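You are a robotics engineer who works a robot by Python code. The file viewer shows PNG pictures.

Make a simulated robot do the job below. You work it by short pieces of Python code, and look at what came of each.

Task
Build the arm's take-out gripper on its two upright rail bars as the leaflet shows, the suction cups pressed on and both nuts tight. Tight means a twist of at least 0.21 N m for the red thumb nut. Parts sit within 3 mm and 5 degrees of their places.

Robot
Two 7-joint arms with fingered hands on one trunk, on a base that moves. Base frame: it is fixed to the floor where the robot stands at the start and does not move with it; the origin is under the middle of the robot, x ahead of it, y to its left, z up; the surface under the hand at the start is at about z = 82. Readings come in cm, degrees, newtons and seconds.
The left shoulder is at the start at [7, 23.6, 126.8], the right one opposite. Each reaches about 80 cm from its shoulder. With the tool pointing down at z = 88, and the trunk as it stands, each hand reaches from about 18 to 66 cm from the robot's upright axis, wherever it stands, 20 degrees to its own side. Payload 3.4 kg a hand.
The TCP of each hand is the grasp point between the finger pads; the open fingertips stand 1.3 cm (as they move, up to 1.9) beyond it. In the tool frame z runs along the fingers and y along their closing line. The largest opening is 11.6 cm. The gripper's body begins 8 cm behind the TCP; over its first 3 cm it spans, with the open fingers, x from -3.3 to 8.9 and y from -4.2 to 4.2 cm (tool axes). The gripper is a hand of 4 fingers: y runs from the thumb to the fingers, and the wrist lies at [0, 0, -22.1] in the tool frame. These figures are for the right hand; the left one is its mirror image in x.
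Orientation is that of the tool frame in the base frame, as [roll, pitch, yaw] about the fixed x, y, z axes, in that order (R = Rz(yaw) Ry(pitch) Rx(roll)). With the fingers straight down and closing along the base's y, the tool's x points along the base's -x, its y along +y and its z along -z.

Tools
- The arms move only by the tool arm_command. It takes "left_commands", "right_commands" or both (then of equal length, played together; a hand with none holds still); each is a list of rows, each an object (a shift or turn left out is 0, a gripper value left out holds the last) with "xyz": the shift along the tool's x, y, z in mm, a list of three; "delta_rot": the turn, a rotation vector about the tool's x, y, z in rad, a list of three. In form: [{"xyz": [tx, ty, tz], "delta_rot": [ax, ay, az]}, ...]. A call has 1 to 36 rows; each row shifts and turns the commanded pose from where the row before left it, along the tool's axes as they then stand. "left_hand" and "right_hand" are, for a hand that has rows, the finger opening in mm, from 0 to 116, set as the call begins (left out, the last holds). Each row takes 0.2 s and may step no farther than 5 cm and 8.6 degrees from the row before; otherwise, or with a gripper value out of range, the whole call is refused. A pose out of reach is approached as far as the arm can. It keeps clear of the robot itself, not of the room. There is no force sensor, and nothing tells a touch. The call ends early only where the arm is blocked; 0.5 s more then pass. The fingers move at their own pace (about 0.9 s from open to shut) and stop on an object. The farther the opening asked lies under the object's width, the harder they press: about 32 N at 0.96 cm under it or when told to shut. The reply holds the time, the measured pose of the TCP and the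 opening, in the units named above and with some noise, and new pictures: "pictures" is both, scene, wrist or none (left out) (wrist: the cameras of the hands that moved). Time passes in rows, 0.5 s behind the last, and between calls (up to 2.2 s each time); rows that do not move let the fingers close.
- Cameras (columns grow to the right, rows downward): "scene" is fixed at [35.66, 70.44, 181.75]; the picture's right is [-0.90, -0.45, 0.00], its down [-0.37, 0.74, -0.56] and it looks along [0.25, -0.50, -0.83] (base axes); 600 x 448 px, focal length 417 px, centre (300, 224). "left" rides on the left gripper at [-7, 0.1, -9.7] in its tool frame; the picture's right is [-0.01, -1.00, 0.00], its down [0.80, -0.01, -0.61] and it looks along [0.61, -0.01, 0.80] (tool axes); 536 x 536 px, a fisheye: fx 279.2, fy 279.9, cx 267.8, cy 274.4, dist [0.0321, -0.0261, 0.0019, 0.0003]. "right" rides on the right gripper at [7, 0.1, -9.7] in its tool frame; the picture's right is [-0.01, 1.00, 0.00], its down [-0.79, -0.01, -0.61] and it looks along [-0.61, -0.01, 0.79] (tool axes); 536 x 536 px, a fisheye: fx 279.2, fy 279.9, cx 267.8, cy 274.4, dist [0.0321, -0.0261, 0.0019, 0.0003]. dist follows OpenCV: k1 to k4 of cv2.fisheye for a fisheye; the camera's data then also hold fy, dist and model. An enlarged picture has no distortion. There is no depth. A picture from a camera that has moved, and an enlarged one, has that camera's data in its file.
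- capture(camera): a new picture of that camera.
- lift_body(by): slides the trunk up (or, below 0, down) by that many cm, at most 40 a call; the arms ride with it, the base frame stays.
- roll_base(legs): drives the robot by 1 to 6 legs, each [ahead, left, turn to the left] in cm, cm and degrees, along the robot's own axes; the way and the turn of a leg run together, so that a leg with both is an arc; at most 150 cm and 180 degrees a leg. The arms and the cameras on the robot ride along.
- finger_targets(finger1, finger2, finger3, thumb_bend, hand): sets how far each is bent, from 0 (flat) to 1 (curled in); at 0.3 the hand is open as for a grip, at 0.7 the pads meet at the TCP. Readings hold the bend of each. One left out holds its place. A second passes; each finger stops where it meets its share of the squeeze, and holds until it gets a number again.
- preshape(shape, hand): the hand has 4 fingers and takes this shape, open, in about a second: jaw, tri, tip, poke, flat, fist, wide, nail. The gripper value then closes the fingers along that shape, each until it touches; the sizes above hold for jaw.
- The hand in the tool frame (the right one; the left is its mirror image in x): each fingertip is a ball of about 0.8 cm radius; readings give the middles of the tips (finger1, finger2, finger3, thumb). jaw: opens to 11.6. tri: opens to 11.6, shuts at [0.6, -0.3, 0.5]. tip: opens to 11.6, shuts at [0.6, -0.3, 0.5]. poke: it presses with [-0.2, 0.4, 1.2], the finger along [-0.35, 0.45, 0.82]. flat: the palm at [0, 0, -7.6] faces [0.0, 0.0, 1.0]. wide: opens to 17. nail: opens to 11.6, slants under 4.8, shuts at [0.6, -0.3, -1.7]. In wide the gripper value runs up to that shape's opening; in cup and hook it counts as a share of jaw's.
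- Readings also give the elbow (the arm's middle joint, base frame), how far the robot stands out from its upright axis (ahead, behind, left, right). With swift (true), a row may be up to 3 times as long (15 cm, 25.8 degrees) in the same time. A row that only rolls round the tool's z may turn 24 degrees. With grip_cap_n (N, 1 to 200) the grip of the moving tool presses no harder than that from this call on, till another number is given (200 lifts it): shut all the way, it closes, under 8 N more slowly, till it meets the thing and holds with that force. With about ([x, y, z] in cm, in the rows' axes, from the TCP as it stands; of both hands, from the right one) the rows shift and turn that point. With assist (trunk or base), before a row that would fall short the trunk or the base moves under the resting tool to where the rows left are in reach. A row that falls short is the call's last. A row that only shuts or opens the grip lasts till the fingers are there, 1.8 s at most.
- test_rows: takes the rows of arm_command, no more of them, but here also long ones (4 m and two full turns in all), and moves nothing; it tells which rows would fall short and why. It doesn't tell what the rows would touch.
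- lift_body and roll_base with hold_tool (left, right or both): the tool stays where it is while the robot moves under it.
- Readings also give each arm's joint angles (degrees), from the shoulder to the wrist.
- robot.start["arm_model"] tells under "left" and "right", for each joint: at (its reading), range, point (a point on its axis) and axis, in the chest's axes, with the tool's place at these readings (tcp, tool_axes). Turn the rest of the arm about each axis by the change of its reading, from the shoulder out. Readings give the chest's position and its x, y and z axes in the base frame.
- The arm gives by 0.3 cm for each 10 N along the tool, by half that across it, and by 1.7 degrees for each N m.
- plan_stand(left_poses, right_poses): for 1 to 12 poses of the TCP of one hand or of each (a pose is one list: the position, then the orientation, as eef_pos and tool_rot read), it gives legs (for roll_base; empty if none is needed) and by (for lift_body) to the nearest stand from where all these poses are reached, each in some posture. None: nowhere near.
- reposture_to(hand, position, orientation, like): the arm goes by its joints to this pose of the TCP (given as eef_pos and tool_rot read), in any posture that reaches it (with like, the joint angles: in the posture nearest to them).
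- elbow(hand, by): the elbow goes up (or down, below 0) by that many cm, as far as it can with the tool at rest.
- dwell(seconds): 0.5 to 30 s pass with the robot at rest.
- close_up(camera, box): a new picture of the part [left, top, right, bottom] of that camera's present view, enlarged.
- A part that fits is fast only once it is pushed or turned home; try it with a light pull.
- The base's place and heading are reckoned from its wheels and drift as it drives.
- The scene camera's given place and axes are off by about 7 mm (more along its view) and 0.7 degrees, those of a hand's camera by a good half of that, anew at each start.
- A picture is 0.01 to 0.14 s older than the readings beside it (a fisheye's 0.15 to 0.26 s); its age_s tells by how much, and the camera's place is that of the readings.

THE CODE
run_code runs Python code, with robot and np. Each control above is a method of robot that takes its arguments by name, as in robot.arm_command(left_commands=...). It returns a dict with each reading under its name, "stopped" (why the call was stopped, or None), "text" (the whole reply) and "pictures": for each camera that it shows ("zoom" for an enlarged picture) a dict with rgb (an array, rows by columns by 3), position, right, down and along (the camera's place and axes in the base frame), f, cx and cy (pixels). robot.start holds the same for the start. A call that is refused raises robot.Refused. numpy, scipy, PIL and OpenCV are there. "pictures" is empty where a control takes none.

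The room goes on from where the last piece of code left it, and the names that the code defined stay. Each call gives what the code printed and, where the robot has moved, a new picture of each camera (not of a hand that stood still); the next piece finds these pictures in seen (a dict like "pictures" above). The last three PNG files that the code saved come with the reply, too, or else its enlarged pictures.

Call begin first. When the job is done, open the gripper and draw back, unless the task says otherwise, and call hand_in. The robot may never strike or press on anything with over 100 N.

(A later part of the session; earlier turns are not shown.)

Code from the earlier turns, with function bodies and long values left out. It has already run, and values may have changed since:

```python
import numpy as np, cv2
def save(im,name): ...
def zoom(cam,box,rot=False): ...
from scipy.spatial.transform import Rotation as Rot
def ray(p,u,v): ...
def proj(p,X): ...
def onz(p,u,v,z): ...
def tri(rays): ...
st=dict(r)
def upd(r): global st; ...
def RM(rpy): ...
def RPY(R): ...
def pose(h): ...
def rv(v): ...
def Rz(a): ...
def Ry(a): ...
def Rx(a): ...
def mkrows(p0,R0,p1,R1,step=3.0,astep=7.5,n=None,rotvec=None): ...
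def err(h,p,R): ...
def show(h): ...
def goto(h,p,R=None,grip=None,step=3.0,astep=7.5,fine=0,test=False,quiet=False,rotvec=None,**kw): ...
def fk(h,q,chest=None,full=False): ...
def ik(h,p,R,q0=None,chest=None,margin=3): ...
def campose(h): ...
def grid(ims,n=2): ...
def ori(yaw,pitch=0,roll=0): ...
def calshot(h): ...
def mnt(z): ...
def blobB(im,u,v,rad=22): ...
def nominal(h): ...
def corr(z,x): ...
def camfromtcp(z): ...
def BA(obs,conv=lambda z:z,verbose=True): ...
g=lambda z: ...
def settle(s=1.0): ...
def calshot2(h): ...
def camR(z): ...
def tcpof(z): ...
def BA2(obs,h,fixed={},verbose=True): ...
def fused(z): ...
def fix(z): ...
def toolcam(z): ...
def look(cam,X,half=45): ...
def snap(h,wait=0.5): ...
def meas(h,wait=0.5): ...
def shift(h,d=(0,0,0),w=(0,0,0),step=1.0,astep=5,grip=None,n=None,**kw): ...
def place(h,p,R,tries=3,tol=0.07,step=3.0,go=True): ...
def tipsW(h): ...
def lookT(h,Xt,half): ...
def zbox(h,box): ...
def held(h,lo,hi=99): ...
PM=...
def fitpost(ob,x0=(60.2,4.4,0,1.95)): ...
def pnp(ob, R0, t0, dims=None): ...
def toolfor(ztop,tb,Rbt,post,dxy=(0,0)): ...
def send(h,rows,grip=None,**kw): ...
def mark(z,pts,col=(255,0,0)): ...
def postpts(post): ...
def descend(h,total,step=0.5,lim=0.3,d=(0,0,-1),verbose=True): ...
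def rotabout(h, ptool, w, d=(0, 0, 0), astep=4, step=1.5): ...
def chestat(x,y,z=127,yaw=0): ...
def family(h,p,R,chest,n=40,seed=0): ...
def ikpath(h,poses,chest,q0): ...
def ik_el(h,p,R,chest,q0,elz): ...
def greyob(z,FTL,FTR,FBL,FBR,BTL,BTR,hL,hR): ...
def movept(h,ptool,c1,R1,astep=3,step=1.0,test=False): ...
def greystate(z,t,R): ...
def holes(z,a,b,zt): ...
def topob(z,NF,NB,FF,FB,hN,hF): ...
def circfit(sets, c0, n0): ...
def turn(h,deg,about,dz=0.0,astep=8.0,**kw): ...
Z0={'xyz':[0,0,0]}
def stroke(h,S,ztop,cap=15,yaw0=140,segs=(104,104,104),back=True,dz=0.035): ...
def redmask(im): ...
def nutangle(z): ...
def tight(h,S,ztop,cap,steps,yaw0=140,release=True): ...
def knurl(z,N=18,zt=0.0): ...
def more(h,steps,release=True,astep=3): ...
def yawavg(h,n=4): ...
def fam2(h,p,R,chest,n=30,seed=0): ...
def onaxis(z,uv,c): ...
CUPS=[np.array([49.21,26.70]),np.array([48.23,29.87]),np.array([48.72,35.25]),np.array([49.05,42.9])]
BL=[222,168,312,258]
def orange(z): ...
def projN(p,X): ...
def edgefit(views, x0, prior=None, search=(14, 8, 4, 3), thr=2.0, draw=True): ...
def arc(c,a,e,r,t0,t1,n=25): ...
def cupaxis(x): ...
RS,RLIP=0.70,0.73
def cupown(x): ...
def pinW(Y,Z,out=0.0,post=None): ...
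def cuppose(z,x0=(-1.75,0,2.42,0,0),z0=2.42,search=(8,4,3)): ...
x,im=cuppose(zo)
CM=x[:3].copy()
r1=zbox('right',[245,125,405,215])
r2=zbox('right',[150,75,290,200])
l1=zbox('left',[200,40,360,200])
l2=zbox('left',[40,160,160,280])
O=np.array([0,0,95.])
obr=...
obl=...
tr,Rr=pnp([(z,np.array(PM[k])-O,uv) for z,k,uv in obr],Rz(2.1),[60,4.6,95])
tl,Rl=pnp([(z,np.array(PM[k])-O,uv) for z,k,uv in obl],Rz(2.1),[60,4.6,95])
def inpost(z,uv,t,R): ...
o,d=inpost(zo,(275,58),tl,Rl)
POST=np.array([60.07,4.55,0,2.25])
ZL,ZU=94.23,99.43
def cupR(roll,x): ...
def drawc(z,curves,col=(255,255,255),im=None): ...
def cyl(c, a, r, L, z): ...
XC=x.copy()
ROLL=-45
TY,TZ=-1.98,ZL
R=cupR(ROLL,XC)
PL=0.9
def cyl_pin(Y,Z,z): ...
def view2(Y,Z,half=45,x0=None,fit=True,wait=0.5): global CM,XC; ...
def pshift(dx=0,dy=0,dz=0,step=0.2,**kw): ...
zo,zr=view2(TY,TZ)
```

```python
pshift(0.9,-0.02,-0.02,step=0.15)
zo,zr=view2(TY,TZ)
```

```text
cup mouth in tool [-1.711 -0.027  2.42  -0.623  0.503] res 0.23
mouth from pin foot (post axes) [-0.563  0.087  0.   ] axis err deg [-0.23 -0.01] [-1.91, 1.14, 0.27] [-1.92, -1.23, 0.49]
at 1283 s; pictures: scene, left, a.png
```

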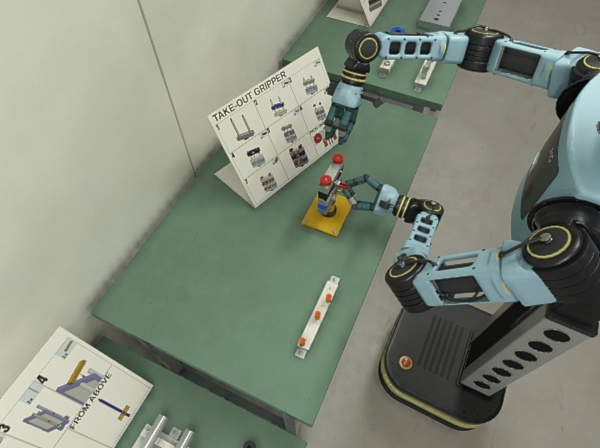

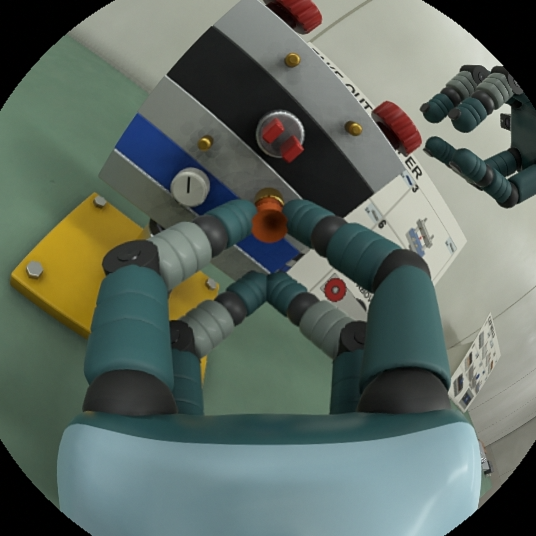

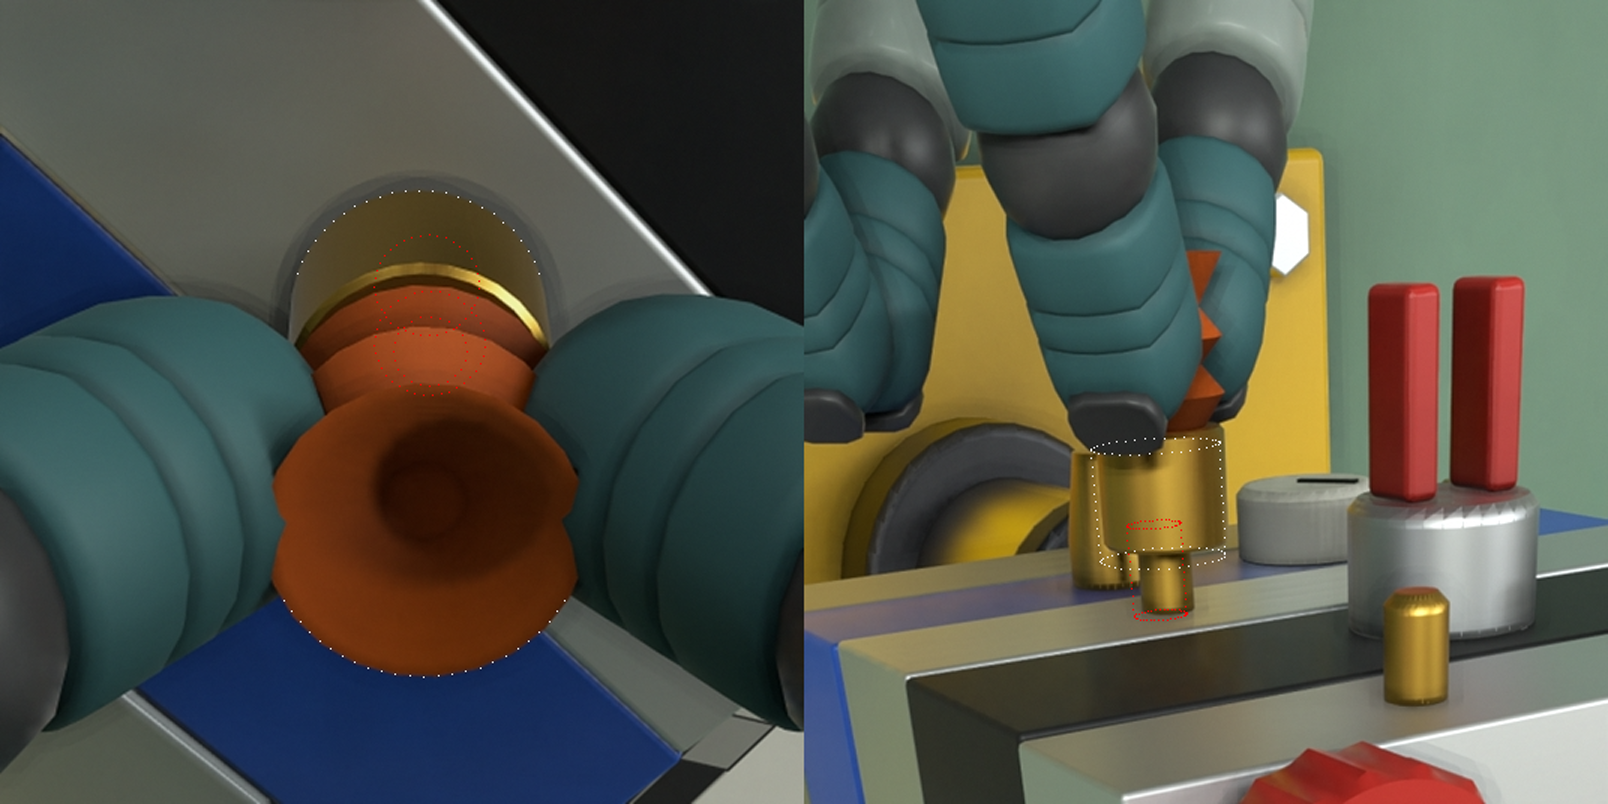

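```python
def pushsteps(Y,Z,steps,half=30,lim=0.75):
    ax=Rz(POST[3])[:,0];z=zbox('left',BL);p0=z['P'];tot=0;own=[];obs=[]
    for s in steps:
        r=pshift(s,step=0.1);tot+=s;settle(0.5)
        z=zbox('left',BL);own.append(z);m=z['P']+z['R']@CM;lag=tot-(z['P']-p0)@ax
        print('cmd %.2f lag %.2f'%(tot,lag),'mouth(model)',np.round(Rz(POST[3]).T@(m-pinW(Y,Z)),2),st['left_fingertips'][0],st['left_fingertips'][3])
        obs.append(look('right',pinW(Y,Z,1.0),half=45))
        if r.get('stopped') or lag>lim: break
    save(grid([drawc(toolcam(z),cupown(XC))[90:480,110:430] for z in own]+[z['rgb'][60:450,110:430] for z in obs],len(own)),'a.png')
    return own,obs
own,obs=pushsteps(TY,TZ,[0.25,0.25,0.25,0.2])
```

```text
cmd 0.25 lag 0.04 mouth(model) [-0.35  0.03  0.02] [-1.91, 1.14, 0.27] [-1.92, -1.23, 0.49]
cmd 0.50 lag 0.12 mouth(model) [-0.19  0.04 -0.06] [-1.91, 1.14, 0.27] [-1.92, -1.23, 0.49]
cmd 0.75 lag 0.13 mouth(model) [ 0.05  0.05 -0.07] [-1.91, 1.14, 0.27] [-1.92, -1.23, 0.49]
cmd 0.95 lag 0.33 mouth(model) [ 0.05  0.08 -0.02] [-1.91, 1.14, 0.27] [-1.92, -1.23, 0.49]
at 1288 s; pictures: scene, left, a.png
```

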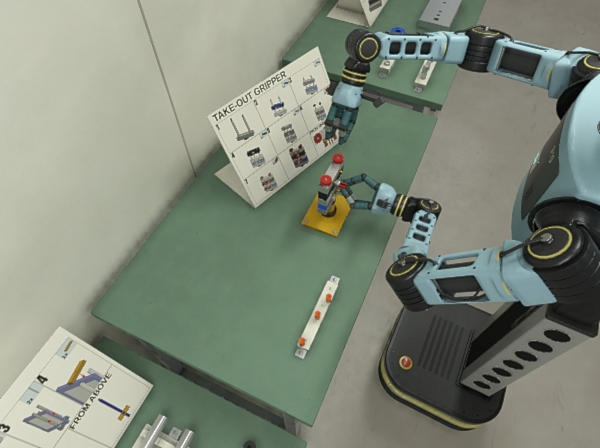

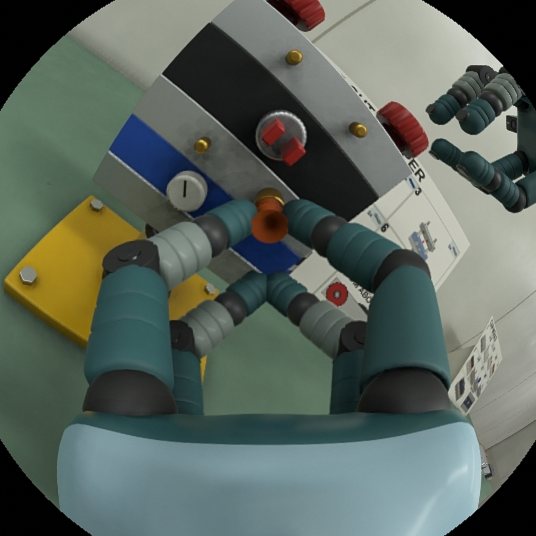

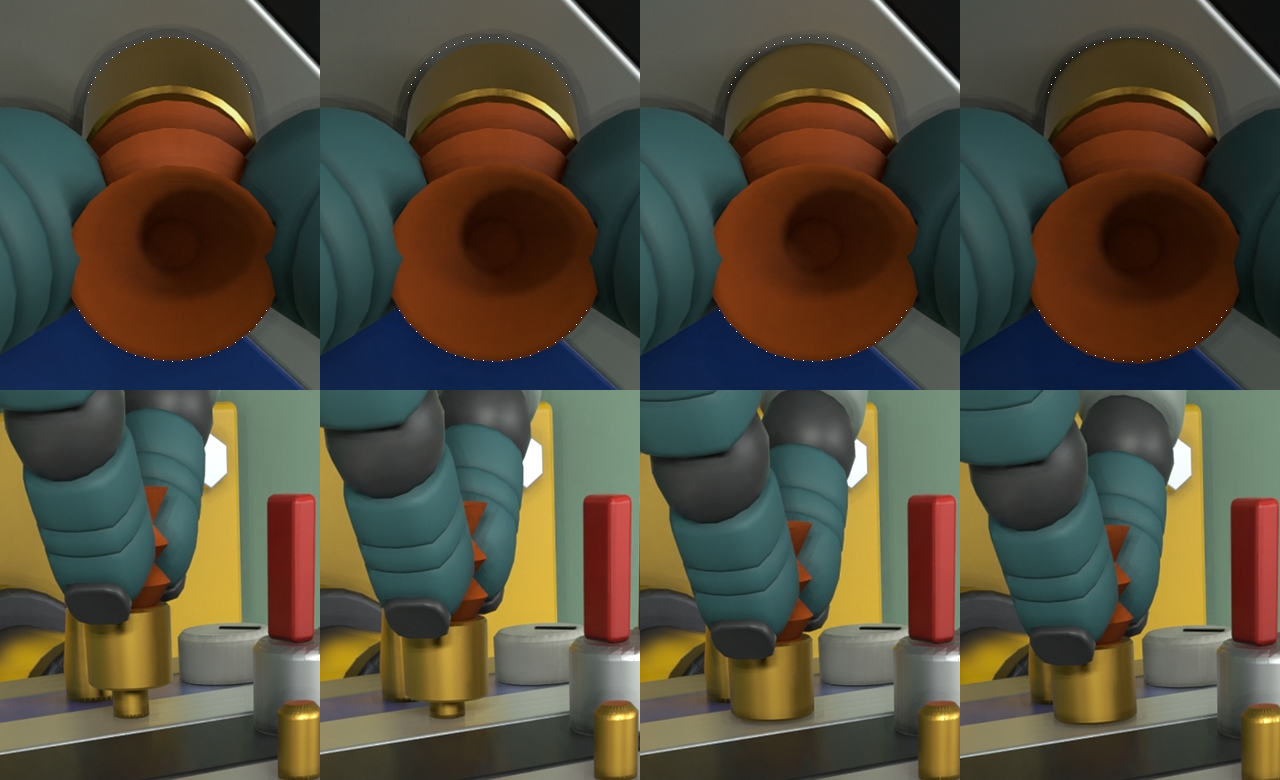

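```python
own,obs=pushsteps(TY,TZ,[0.2,-0.45,-0.15,-0.12])
```

```text
cmd 0.20 lag 0.17 mouth(model) [0.07 0.04 0.02] [-1.91, 1.14, 0.27] [-1.92, -1.23, 0.49]
cmd -0.25 lag -0.23 mouth(model) [ 0.03  0.01 -0.03] [-1.91, 1.14, 0.27] [-1.92, -1.23, 0.49]
cmd -0.40 lag -0.35 mouth(model) [ 0.01  0.01 -0.02] [-1.91, 1.14, 0.27] [-1.92, -1.23, 0.49]
cmd -0.52 lag -0.45 mouth(model) [-0.01  0.01 -0.03] [-1.91, 1.14, 0.27] [-1.92, -1.23, 0.49]
at 1293 s; pictures: scene, a.png
```

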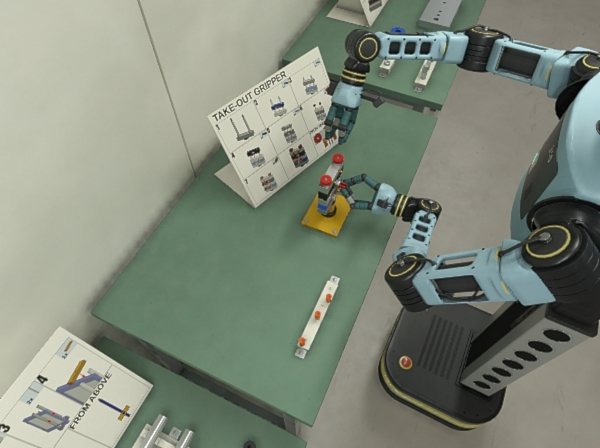

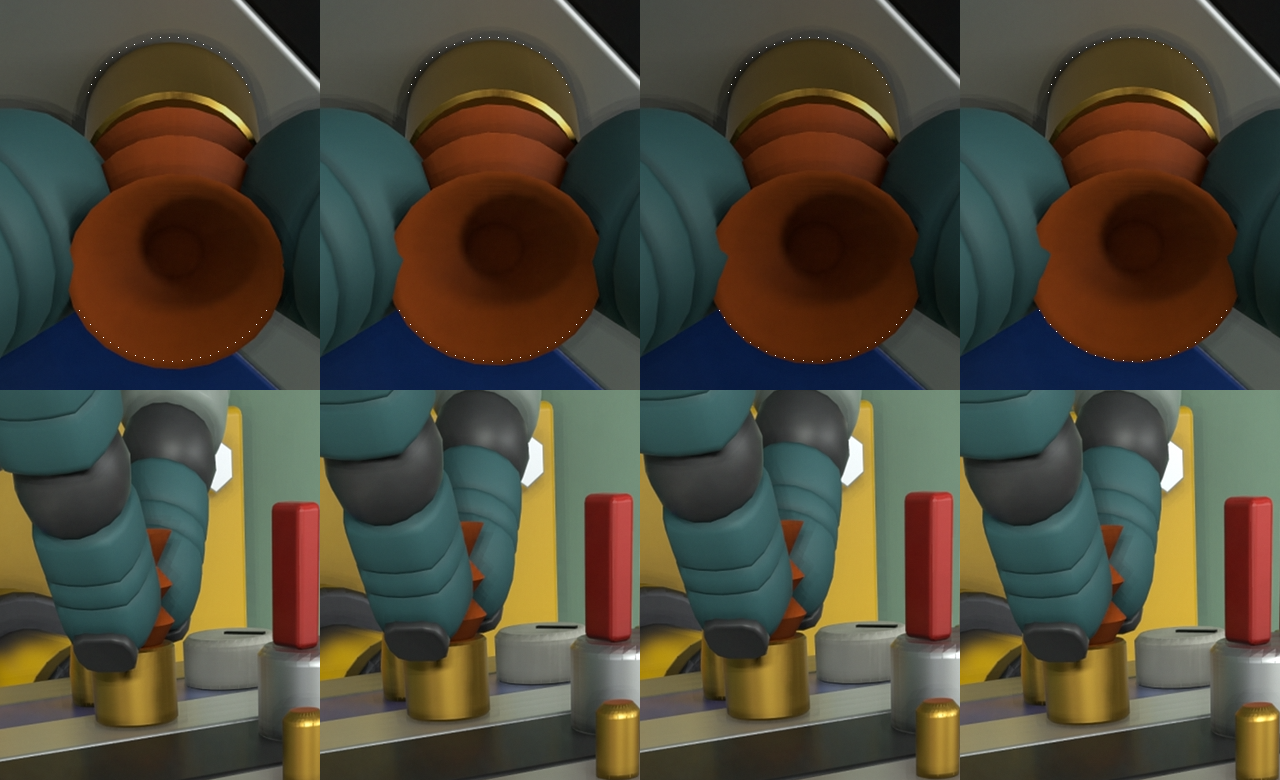

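```python
own,obs=pushsteps(TY,TZ,[-0.1,0.55,-0.3])
```

```text
cmd -0.10 lag -0.18 mouth(model) [ 0.07  0.02 -0.06] [-1.91, 1.14, 0.27] [-1.92, -1.23, 0.49]
cmd 0.45 lag 0.33 mouth(model) [ 0.1   0.   -0.08] [-1.91, 1.14, 0.27] [-1.92, -1.23, 0.49]
cmd 0.15 lag 0.07 mouth(model) [ 0.07  0.06 -0.04] [-1.91, 1.14, 0.27] [-1.92, -1.23, 0.49]
at 1298 s; pictures: scene, a.png
```

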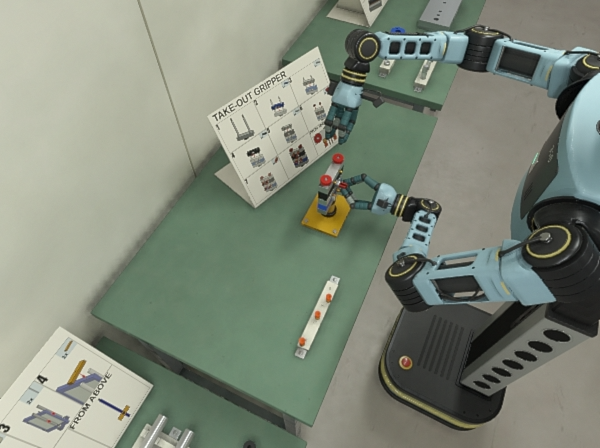

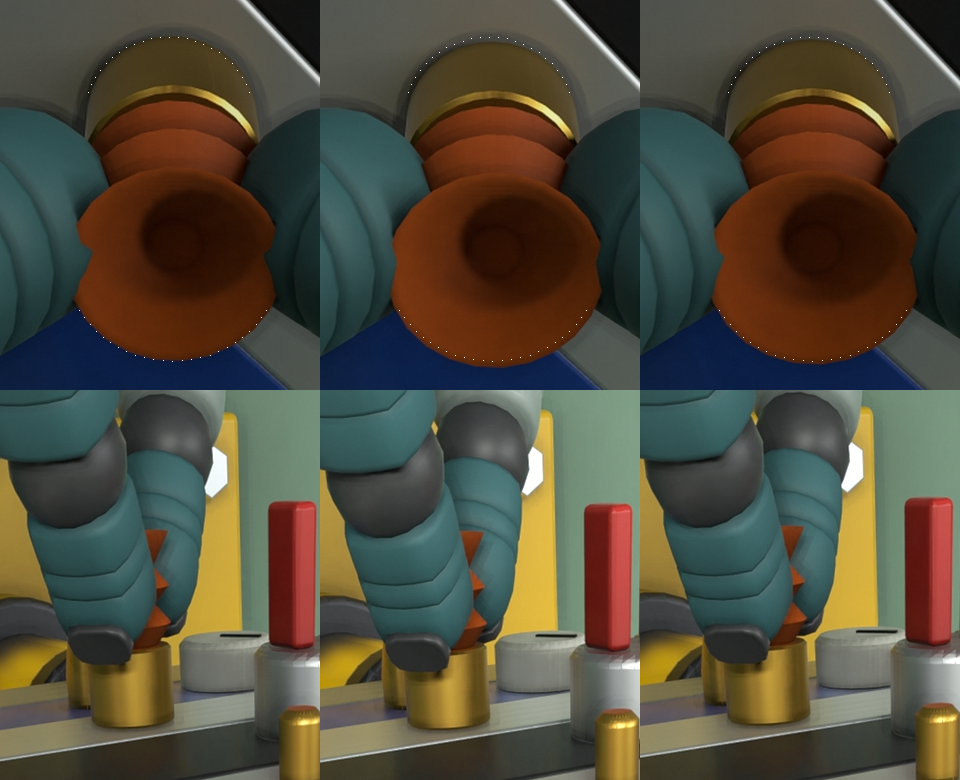

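```python
send('left',[Z0]*4,grip=20);settle(0.5);print(st['left_fingertips'])
a=zbox('left',BL);b=look('right',pinW(TY,TZ,1.0),half=45)
pshift(-5.0,step=0.5);settle(0.5)
c_=look('left',pinW(TY,TZ,1.0),half=45);d_=look('right',pinW(TY,TZ,1.0),half=45)
save(grid([a,b,c_,d_],2),'a.png')
```

```text
[[-1.93, 1.83, 0.58], [1.88, 1.84, 0.5], [1.92, -1.83, 0.45], [-1.86, -1.8, 0.5]]
at 1303 s; pictures: scene, left, a.png
```

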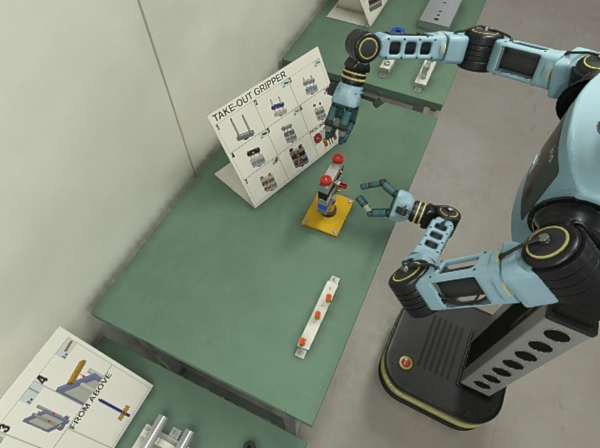

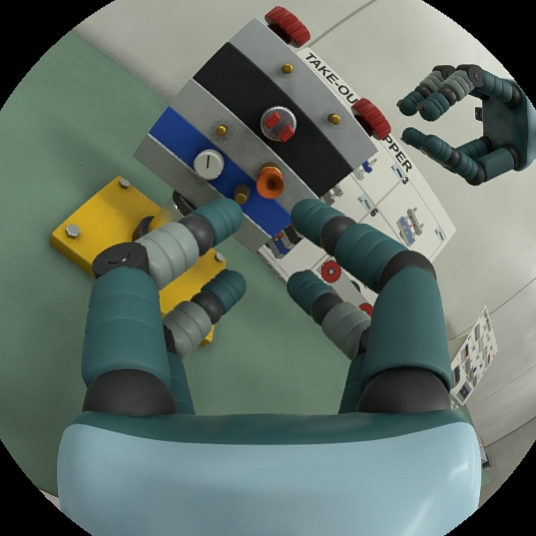

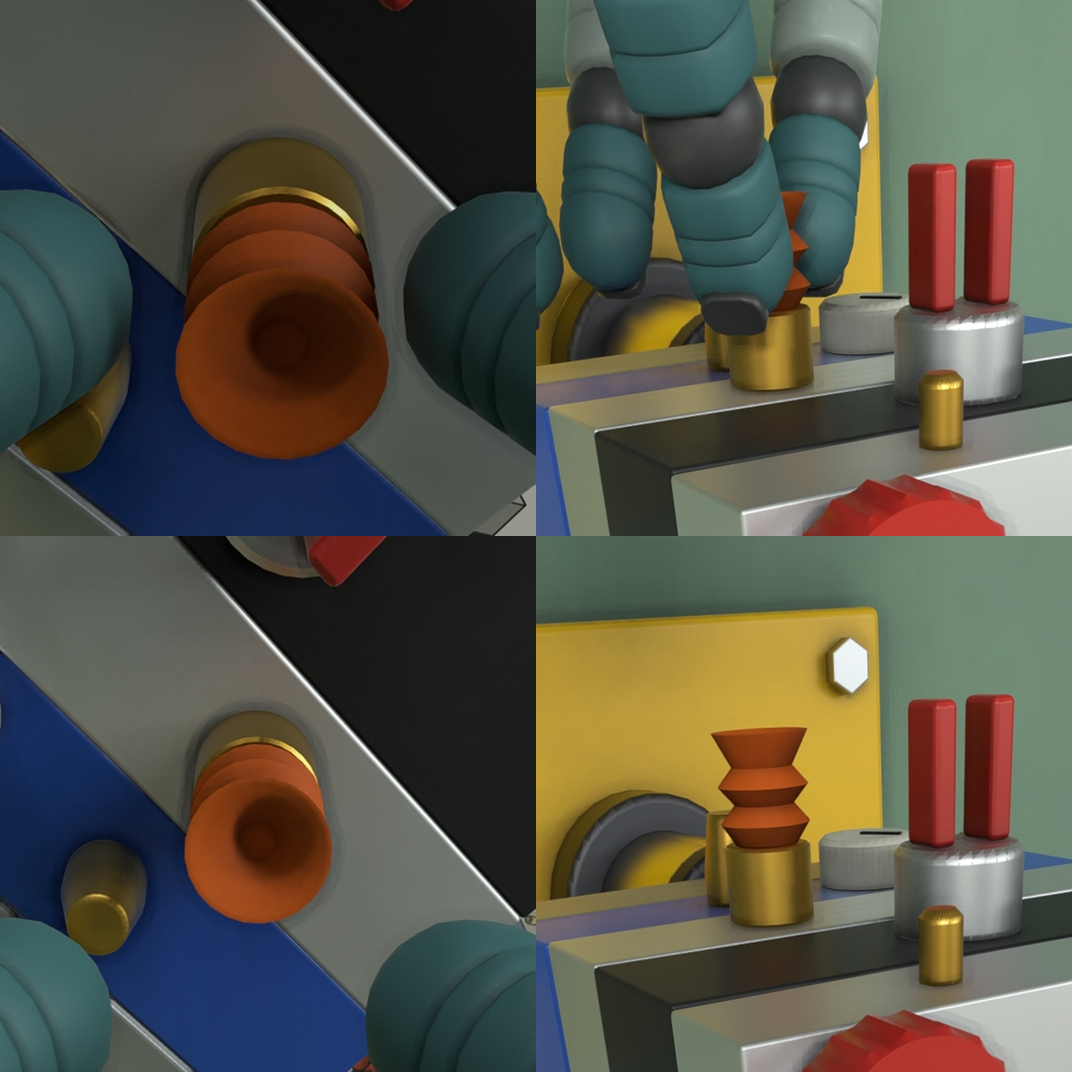

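```python
def standfit(z,c0,search=(20,10,5,3)):
    m=orange(z).astype(np.uint8)*255
    zz=dict(z);zz['rgb']=np.dstack([m]*3)
    e=z['position']-np.r_[c0,85.7];e[2]=0
    fn=lambda x:[arc(np.r_[x,85.7],np.array([0,0,1.]),e,RLIP,85,275,40)]
    x,res,ims=edgefit([(zz,fn)],c0,search=search)
    print('cup at',np.round(x,3),'res %.2f'%res,'in tool',np.round(z['R'].T@(np.r_[x,85.7]-z['P']),3))
    return x,drawc(z,fn(x)+[arc(np.r_[x,83.1],np.array([0,0,1.]),e,RS,-80,80)])
GT=np.array([-1.80,0.0,0])
def tocup(c):
    goto('left',[50,13,97.5],ori(2,90,-90),astep=7,step=2)
    R=ori(100)
    goto('left',np.r_[c,97]-R@GT,R,astep=6,step=2,grip=26)
    place('left',np.r_[c,89]-R@GT,R,step=1.2,tries=1,tol=0.15)
    z=look('left',np.r_[c,85.3],half=45);c,im1=standfit(z,c,search=(40,20,10,5,3))
    return c,im1
def around(c):
    R=ori(100)
    place('left',np.r_[c,87.4]-R@GT,R,step=0.5,tries=1,tol=0.1)
    z=zbox('left',BL);c,im2=standfit(z,c)
    place('left',np.r_[c,85.55]-R@GT,R,step=0.4,tries=1,tol=0.1)
    z=zbox('left',BL);c,im3=standfit(z,c)
    return c,z,[im2,im3]
c,im1=tocup(CUPS[1])
save(im1,'a.png')
```

```text
goto left err [-0.16  0.13  0.07] [ 0.203 -0.093  0.2  ] q [38.2, 36.9, -102.4, 115.0, -57.6, -93.5, -74.1] w 1.95
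goto left err [ 0.003 -0.293 -0.25 ] [-0.33   0.145  0.001] q [58.7, 62.4, -68.0, 115.1, 74.2, -90.5, -120.3] w 2.54
place left err [ 0.103  0.09  -0.057] [-0.015 -0.024  0.059] q [53.0, 59.1, -74.6, 108.6, 66.9, -80.0, -121.3]
cup at [48.182 29.805] res 0.25 in tool [-1.814 -0.058  3.358]
at 1313 s; pictures: scene, left, a.png
```

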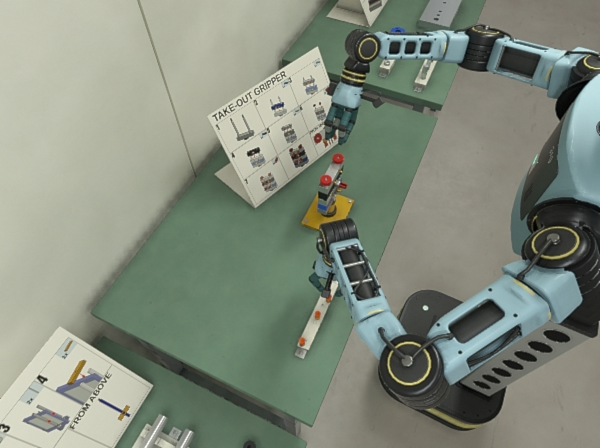

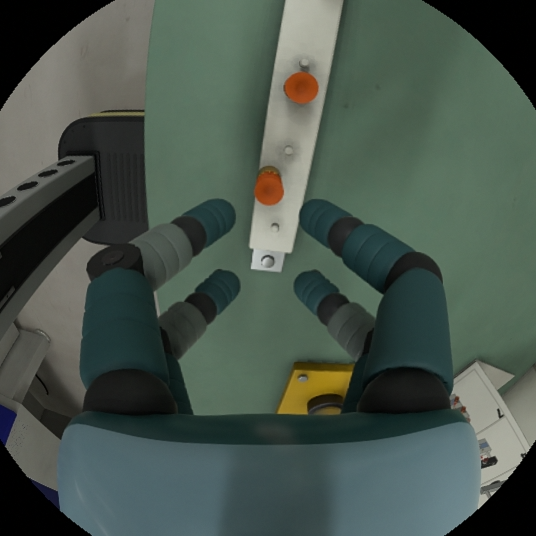

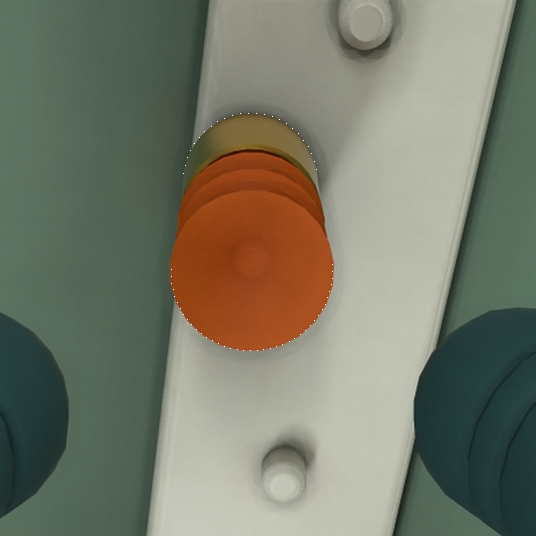

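```python
c,z,ims=around(c)
def centre(c,z,tol=0.045,n=3):
    ims=[]
    for i in range(n):
        t=z['R'].T@(np.r_[c,85.7]-z['P']);e=t-np.array([-1.80,0.02,-0.15])
        if np.abs(e[:2]).max()<tol and abs(e[2])<0.15: break
        shift('left',z['R']@(e*[0.9,0.9,0.6]),step=0.2);settle(0.5)
        z=zbox('left',BL);c,im=standfit(z,c);ims.append(im)
    return c,z,ims
c,z,im=centre(c,z)
save(grid(ims+im,3),'a.png')
```

```text
place left err [ 0.008  0.049 -0.027] [-0.024 -0.016  0.035] q [51.6, 58.1, -75.4, 107.0, 65.4, -78.1, -121.4]
cup at [48.294 29.848] res 0.25 in tool [-1.869 -0.133  1.727]
place left err [ 0.03  -0.008  0.029] [-0.022 -0.08   0.034] q [50.2, 56.9, -76.2, 104.3, 64.1, -76.0, -122.2]
cup at [48.24  29.871] res 0.21 in tool [-1.819  0.023 -0.178]
at 1318 s; pictures: scene, left, a.png
```

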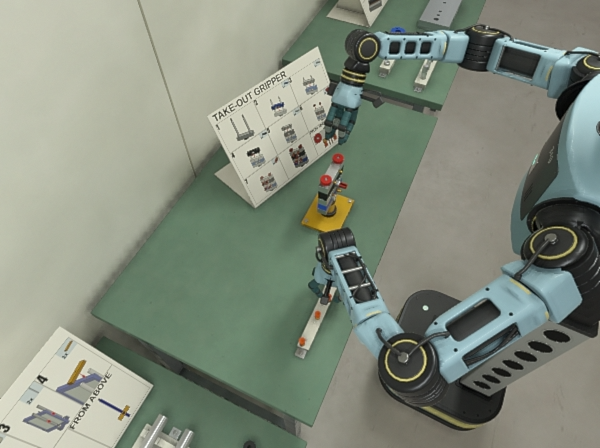

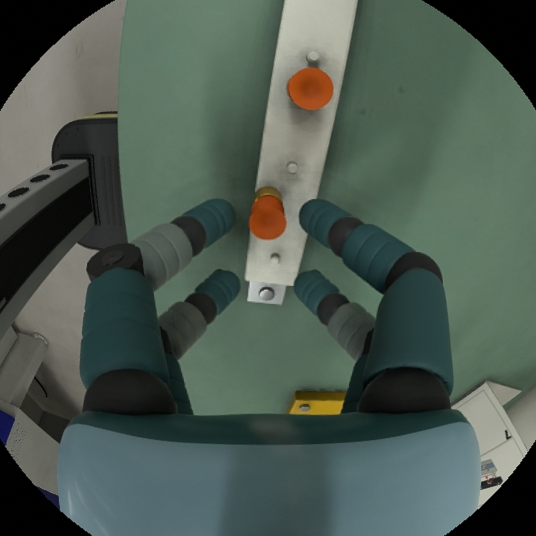

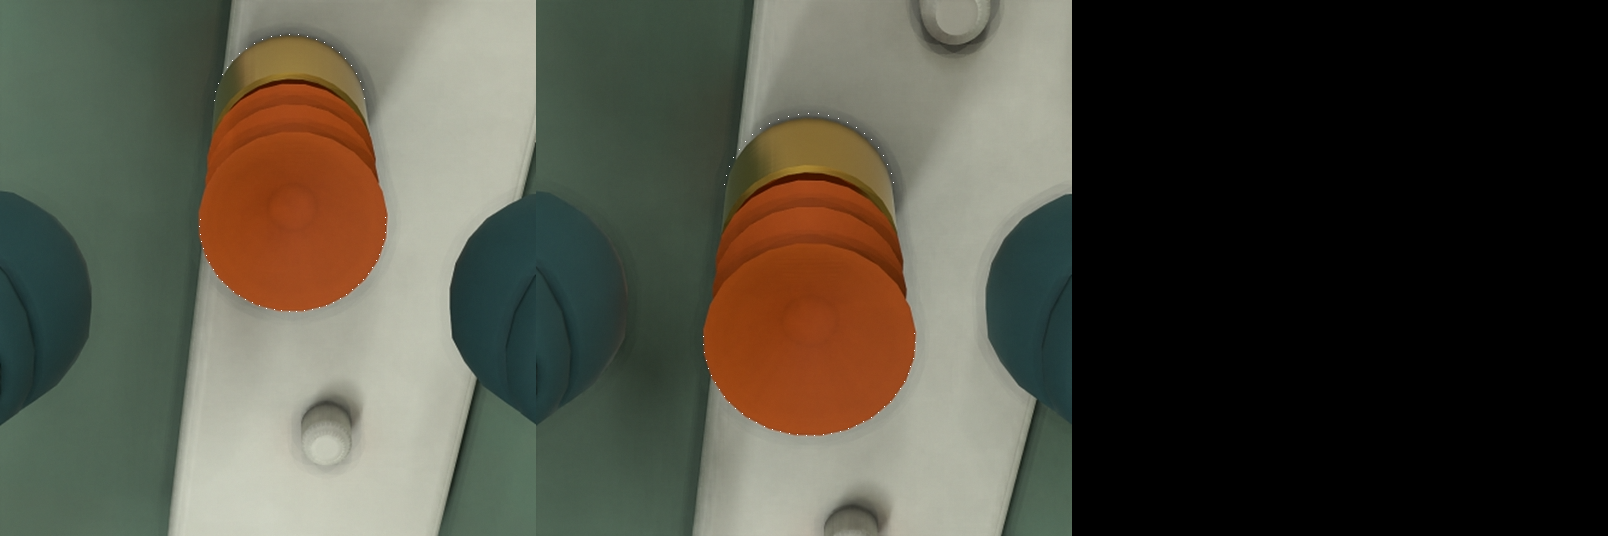

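```python
def pinch():
    send('left',[Z0]*3,grip=18);settle(0.5)
    z1=zbox('left',BL)
    send('left',[Z0],grip=0,grip_cap_n=6);settle(2.5)
    z2=zbox('left',BL);print(st['left_fingertips'])
    send('left',[Z0],grip=0,grip_cap_n=20);settle(1.5)
    z3=zbox('left',BL);print(st['left_fingertips'])
    return [z1,z2,z3]
ims=pinch()
save(grid(ims,3),'a.png')
```

```text
[[-1.85, 1.25, 0.39], [1.89, 0.6, 0.18], [1.97, -0.82, 0.26], [-1.94, -1.37, 0.32]]
[[-1.89, 1.03, 0.45], [1.88, 0.38, 0.21], [1.9, -0.62, 0.21], [-1.92, -1.25, 0.39]]
at 1326 s; pictures: scene, left, a.png
```

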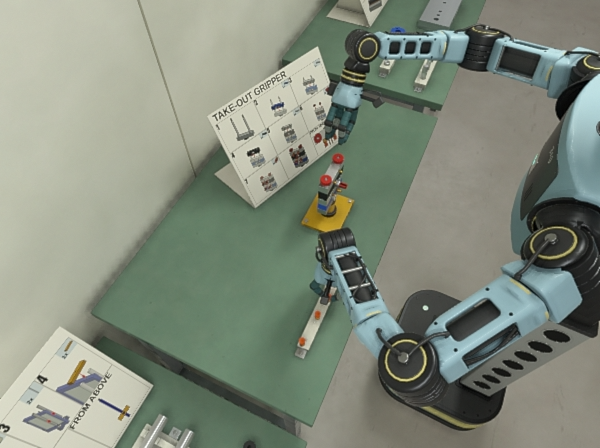

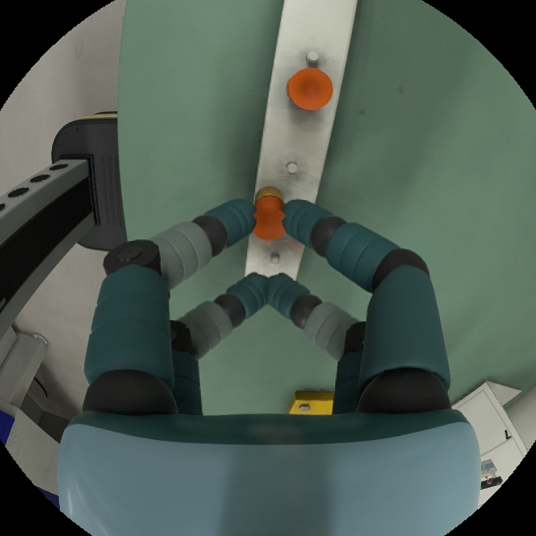

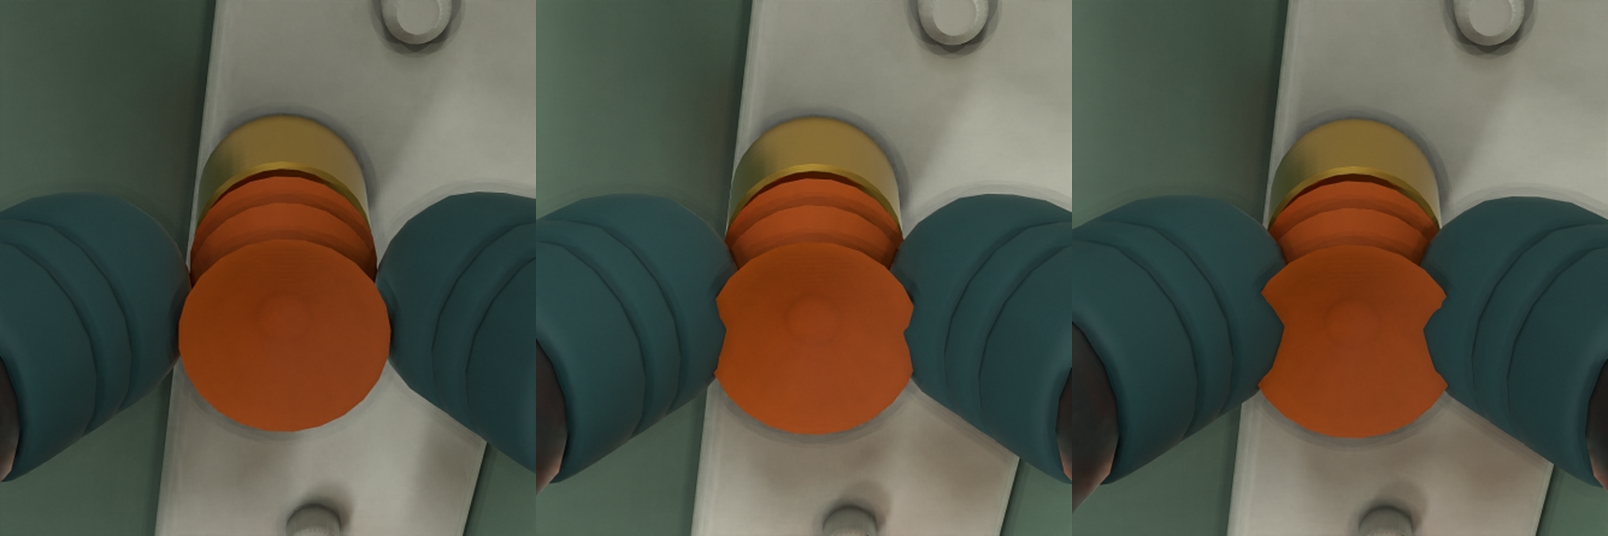

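```python
def liftcup():
    global XC,CM
    shift('left',[0,0,1.0],step=0.2);settle(0.5)
    z4=zbox('left',BL)
    shift('left',[0,0,4],step=0.8);settle(0.5)
    z5=zbox('left',BL);print(st['left_fingertips'])
    XC,im=cuppose(z5,(-1.78,-0.05,2.42,0,0),search=(14,8,4,3));CM=XC[:3].copy()
    return [z4,im]
ims=liftcup()
save(grid(ims,2),'a.png')
```

```text
[[-1.89, 1.03, 0.45], [1.88, 0.38, 0.21], [1.9, -0.62, 0.21], [-1.92, -1.25, 0.39]]
cup mouth in tool [-1.766 -0.058  2.42   0.774 -0.549] res 0.22
at 1329 s; pictures: scene, left, a.png
```

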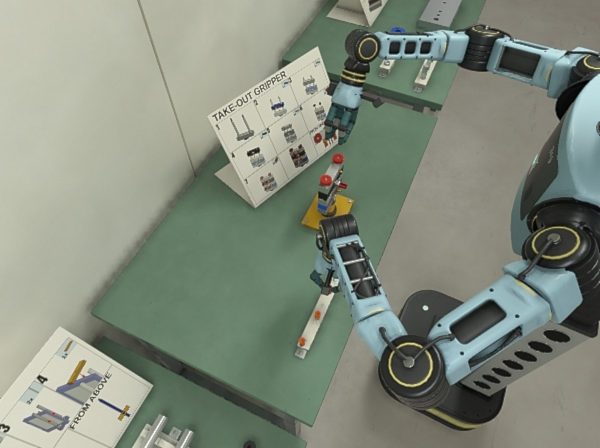

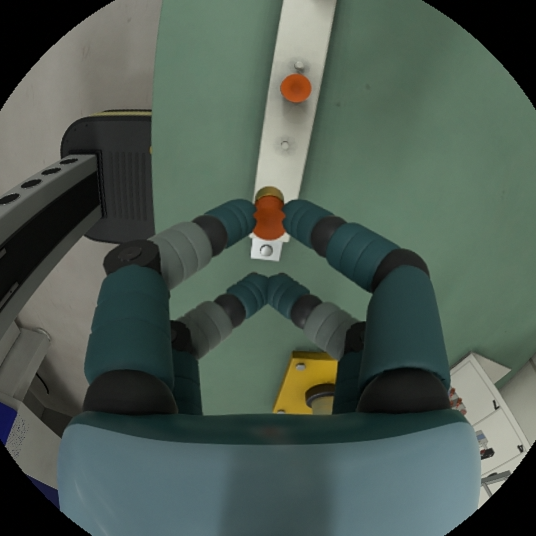

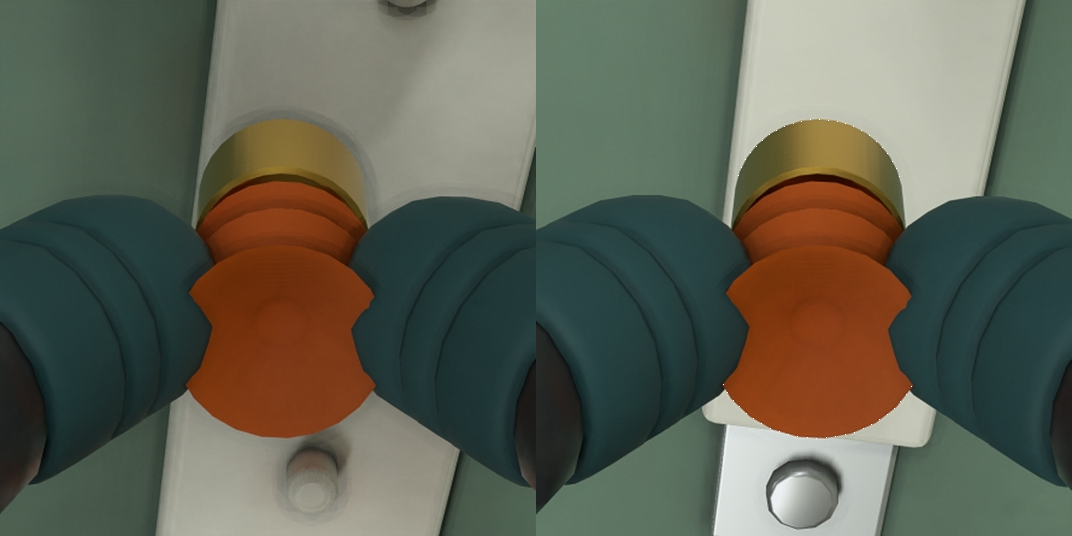

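```python
def tolevel(roll,Y,Z):
    P,R=pose('left')
    goto('left',[50,min(P[1],30),99],ori(100),step=2)
    goto('left',[50,14,97.5],ori(2,90,-90),astep=4,step=1.5)
    goto('left',[49.5,7,97],ori(2,90,-90),astep=4,step=1.5)
    d=(-90-roll)%360 if roll>-10 or roll<-90 else -(roll+90)
    if abs(d)>1: turn('left',-d,[0,0,0],0,astep=8)
    show('left');print(st['left_fingertips'])
    R=cupR(roll,XC)
    goto('left',pinW(Y,Z,6.5)-R@CM,R,step=1.0,astep=4)
ROLL=48;TY,TZ=2.02,ZL
tolevel(ROLL,TY,TZ)
goto('right',[62.5,0,109],Rx(15)@ori(0),step=1.0,astep=5)
goto('right',[62.5,7.5,108],Rx(-8)@ori(0),step=1.0,astep=5,test=True)
```

```text
goto left err [ 0.03 -0.18 -0.1 ] [ 0.278  0.151 -0.   ] q [61.3, 60.8, -66.7, 112.7, 76.6, -92.6, -121.6] w 1.08
goto left err [-0.03  0.17  0.04] [ 0.007 -0.2   -0.   ] q [37.3, 39.2, -101.5, 116.8, -58.4, -92.9, -74.3] w 0.97
goto left err [-0.01 -0.11  0.01] [ 0.107 -0.196 -0.3  ] q [35.3, 25.2, -100.5, 108.1, -57.8, -96.1, -78.6] w 0.97
left [49.53, 7.07, 97.12] [89.8, 42.2, 92.3] w 1.0 q [12.5, 24.7, -77.2, 108.1, -73.3, -78.9, 135.6] elb [19.32, 35.56, 101.44] chest [6.51, 2.77, 126.81]
[[-1.93, 1.04, 0.36], [1.88, 0.38, 0.21], [1.9, -0.62, 0.21], [-1.93, -1.35, 0.42]]
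goto left err [-0.111  0.06   0.113] [-0.186 -0.261  0.339] q [12.0, 23.6, -78.1, 99.1, -76.6, -77.3, 143.6] w 1.0
goto right err [-0.11  0.03 -0.11] [-0.2 -0.1  0. ] q [83.9, 17.6, -72.8, 67.7, 88.7, -90.2, -40.6] w 0.96
every row is in reach
right fingertips at the last pose, as now bent (base frame): [[60.4, 8.7, 107.3], [64.2, 8.6, 107.3], [64.2, 6.1, 107.6], [60.4, 6.1, 107.6]]
at 1347 s; pictures: scene, right, left
```

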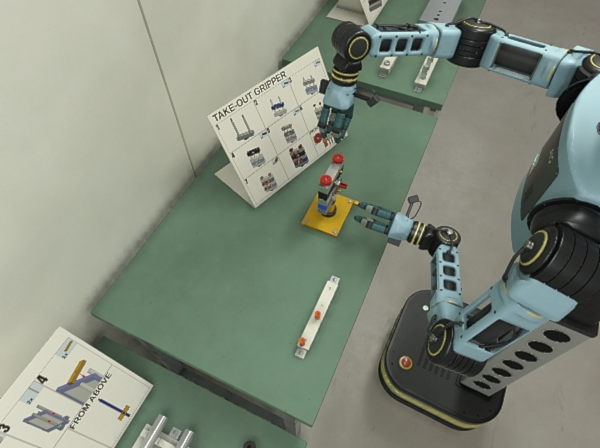

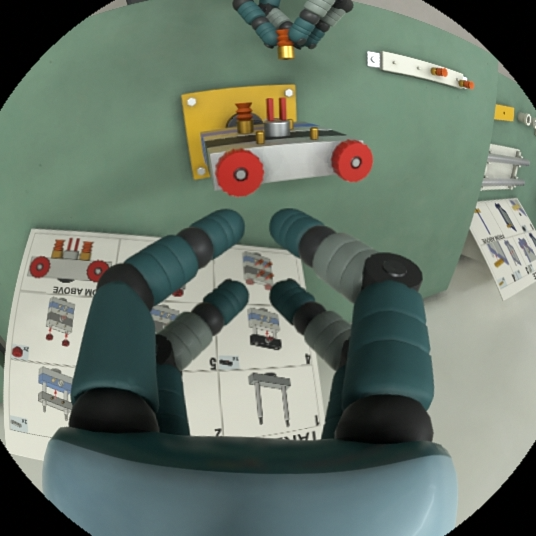

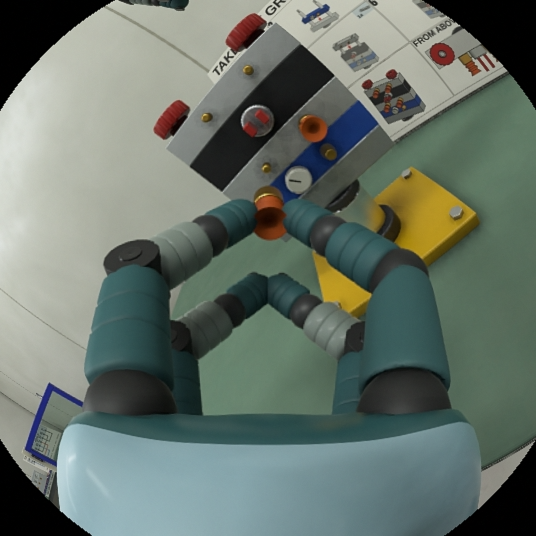

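```python
goto('right',[62.5,4.2,106.5],Rx(10)@ori(0),step=1.0,astep=5)
settle(0.5)
zo=zbox('left',BL);XC,im=cuppose(zo,XC);CM=XC[:3].copy()
R=cupR(ROLL,XC)
goto('left',pinW(TY,TZ,3.5)-R@CM,R,step=0.7)
place('left',pinW(TY,TZ,1.9)-R@CM,R,step=0.4,tries=1,tol=0.08)
zo,zr=view2(TY,TZ)
```

```text
goto right err [0.3  0.04 0.02] [ 0.2   -0.3   -0.001] q [84.2, 7.1, -76.5, 59.1, 84.6, -90.3, -38.7] w 0.96
cup mouth in tool [-1.784 -0.003  2.42   0.612  1.551] res 0.21
goto left err [ 0.022 -0.133  0.09 ] [-0.008  0.148  0.293] q [14.5, 23.8, -75.7, 98.0, -72.8, -72.6, 143.4] w 1.0
place left err [-0.018 -0.123 -0.077] [-0.063  0.097 -0.29 ] q [16.8, 23.0, -75.5, 96.1, -70.8, -72.0, 143.7]
cup mouth in tool [-1.783 -0.007  2.42   0.596  1.398] res 0.23
mouth from pin foot (post axes) [-1.873  0.12   0.071] axis err deg [ 0.17 -0.01] [-1.93, 1.04, 0.36] [-1.93, -1.35, 0.42]
at 1354 s; pictures: scene, right, left, a.png
```

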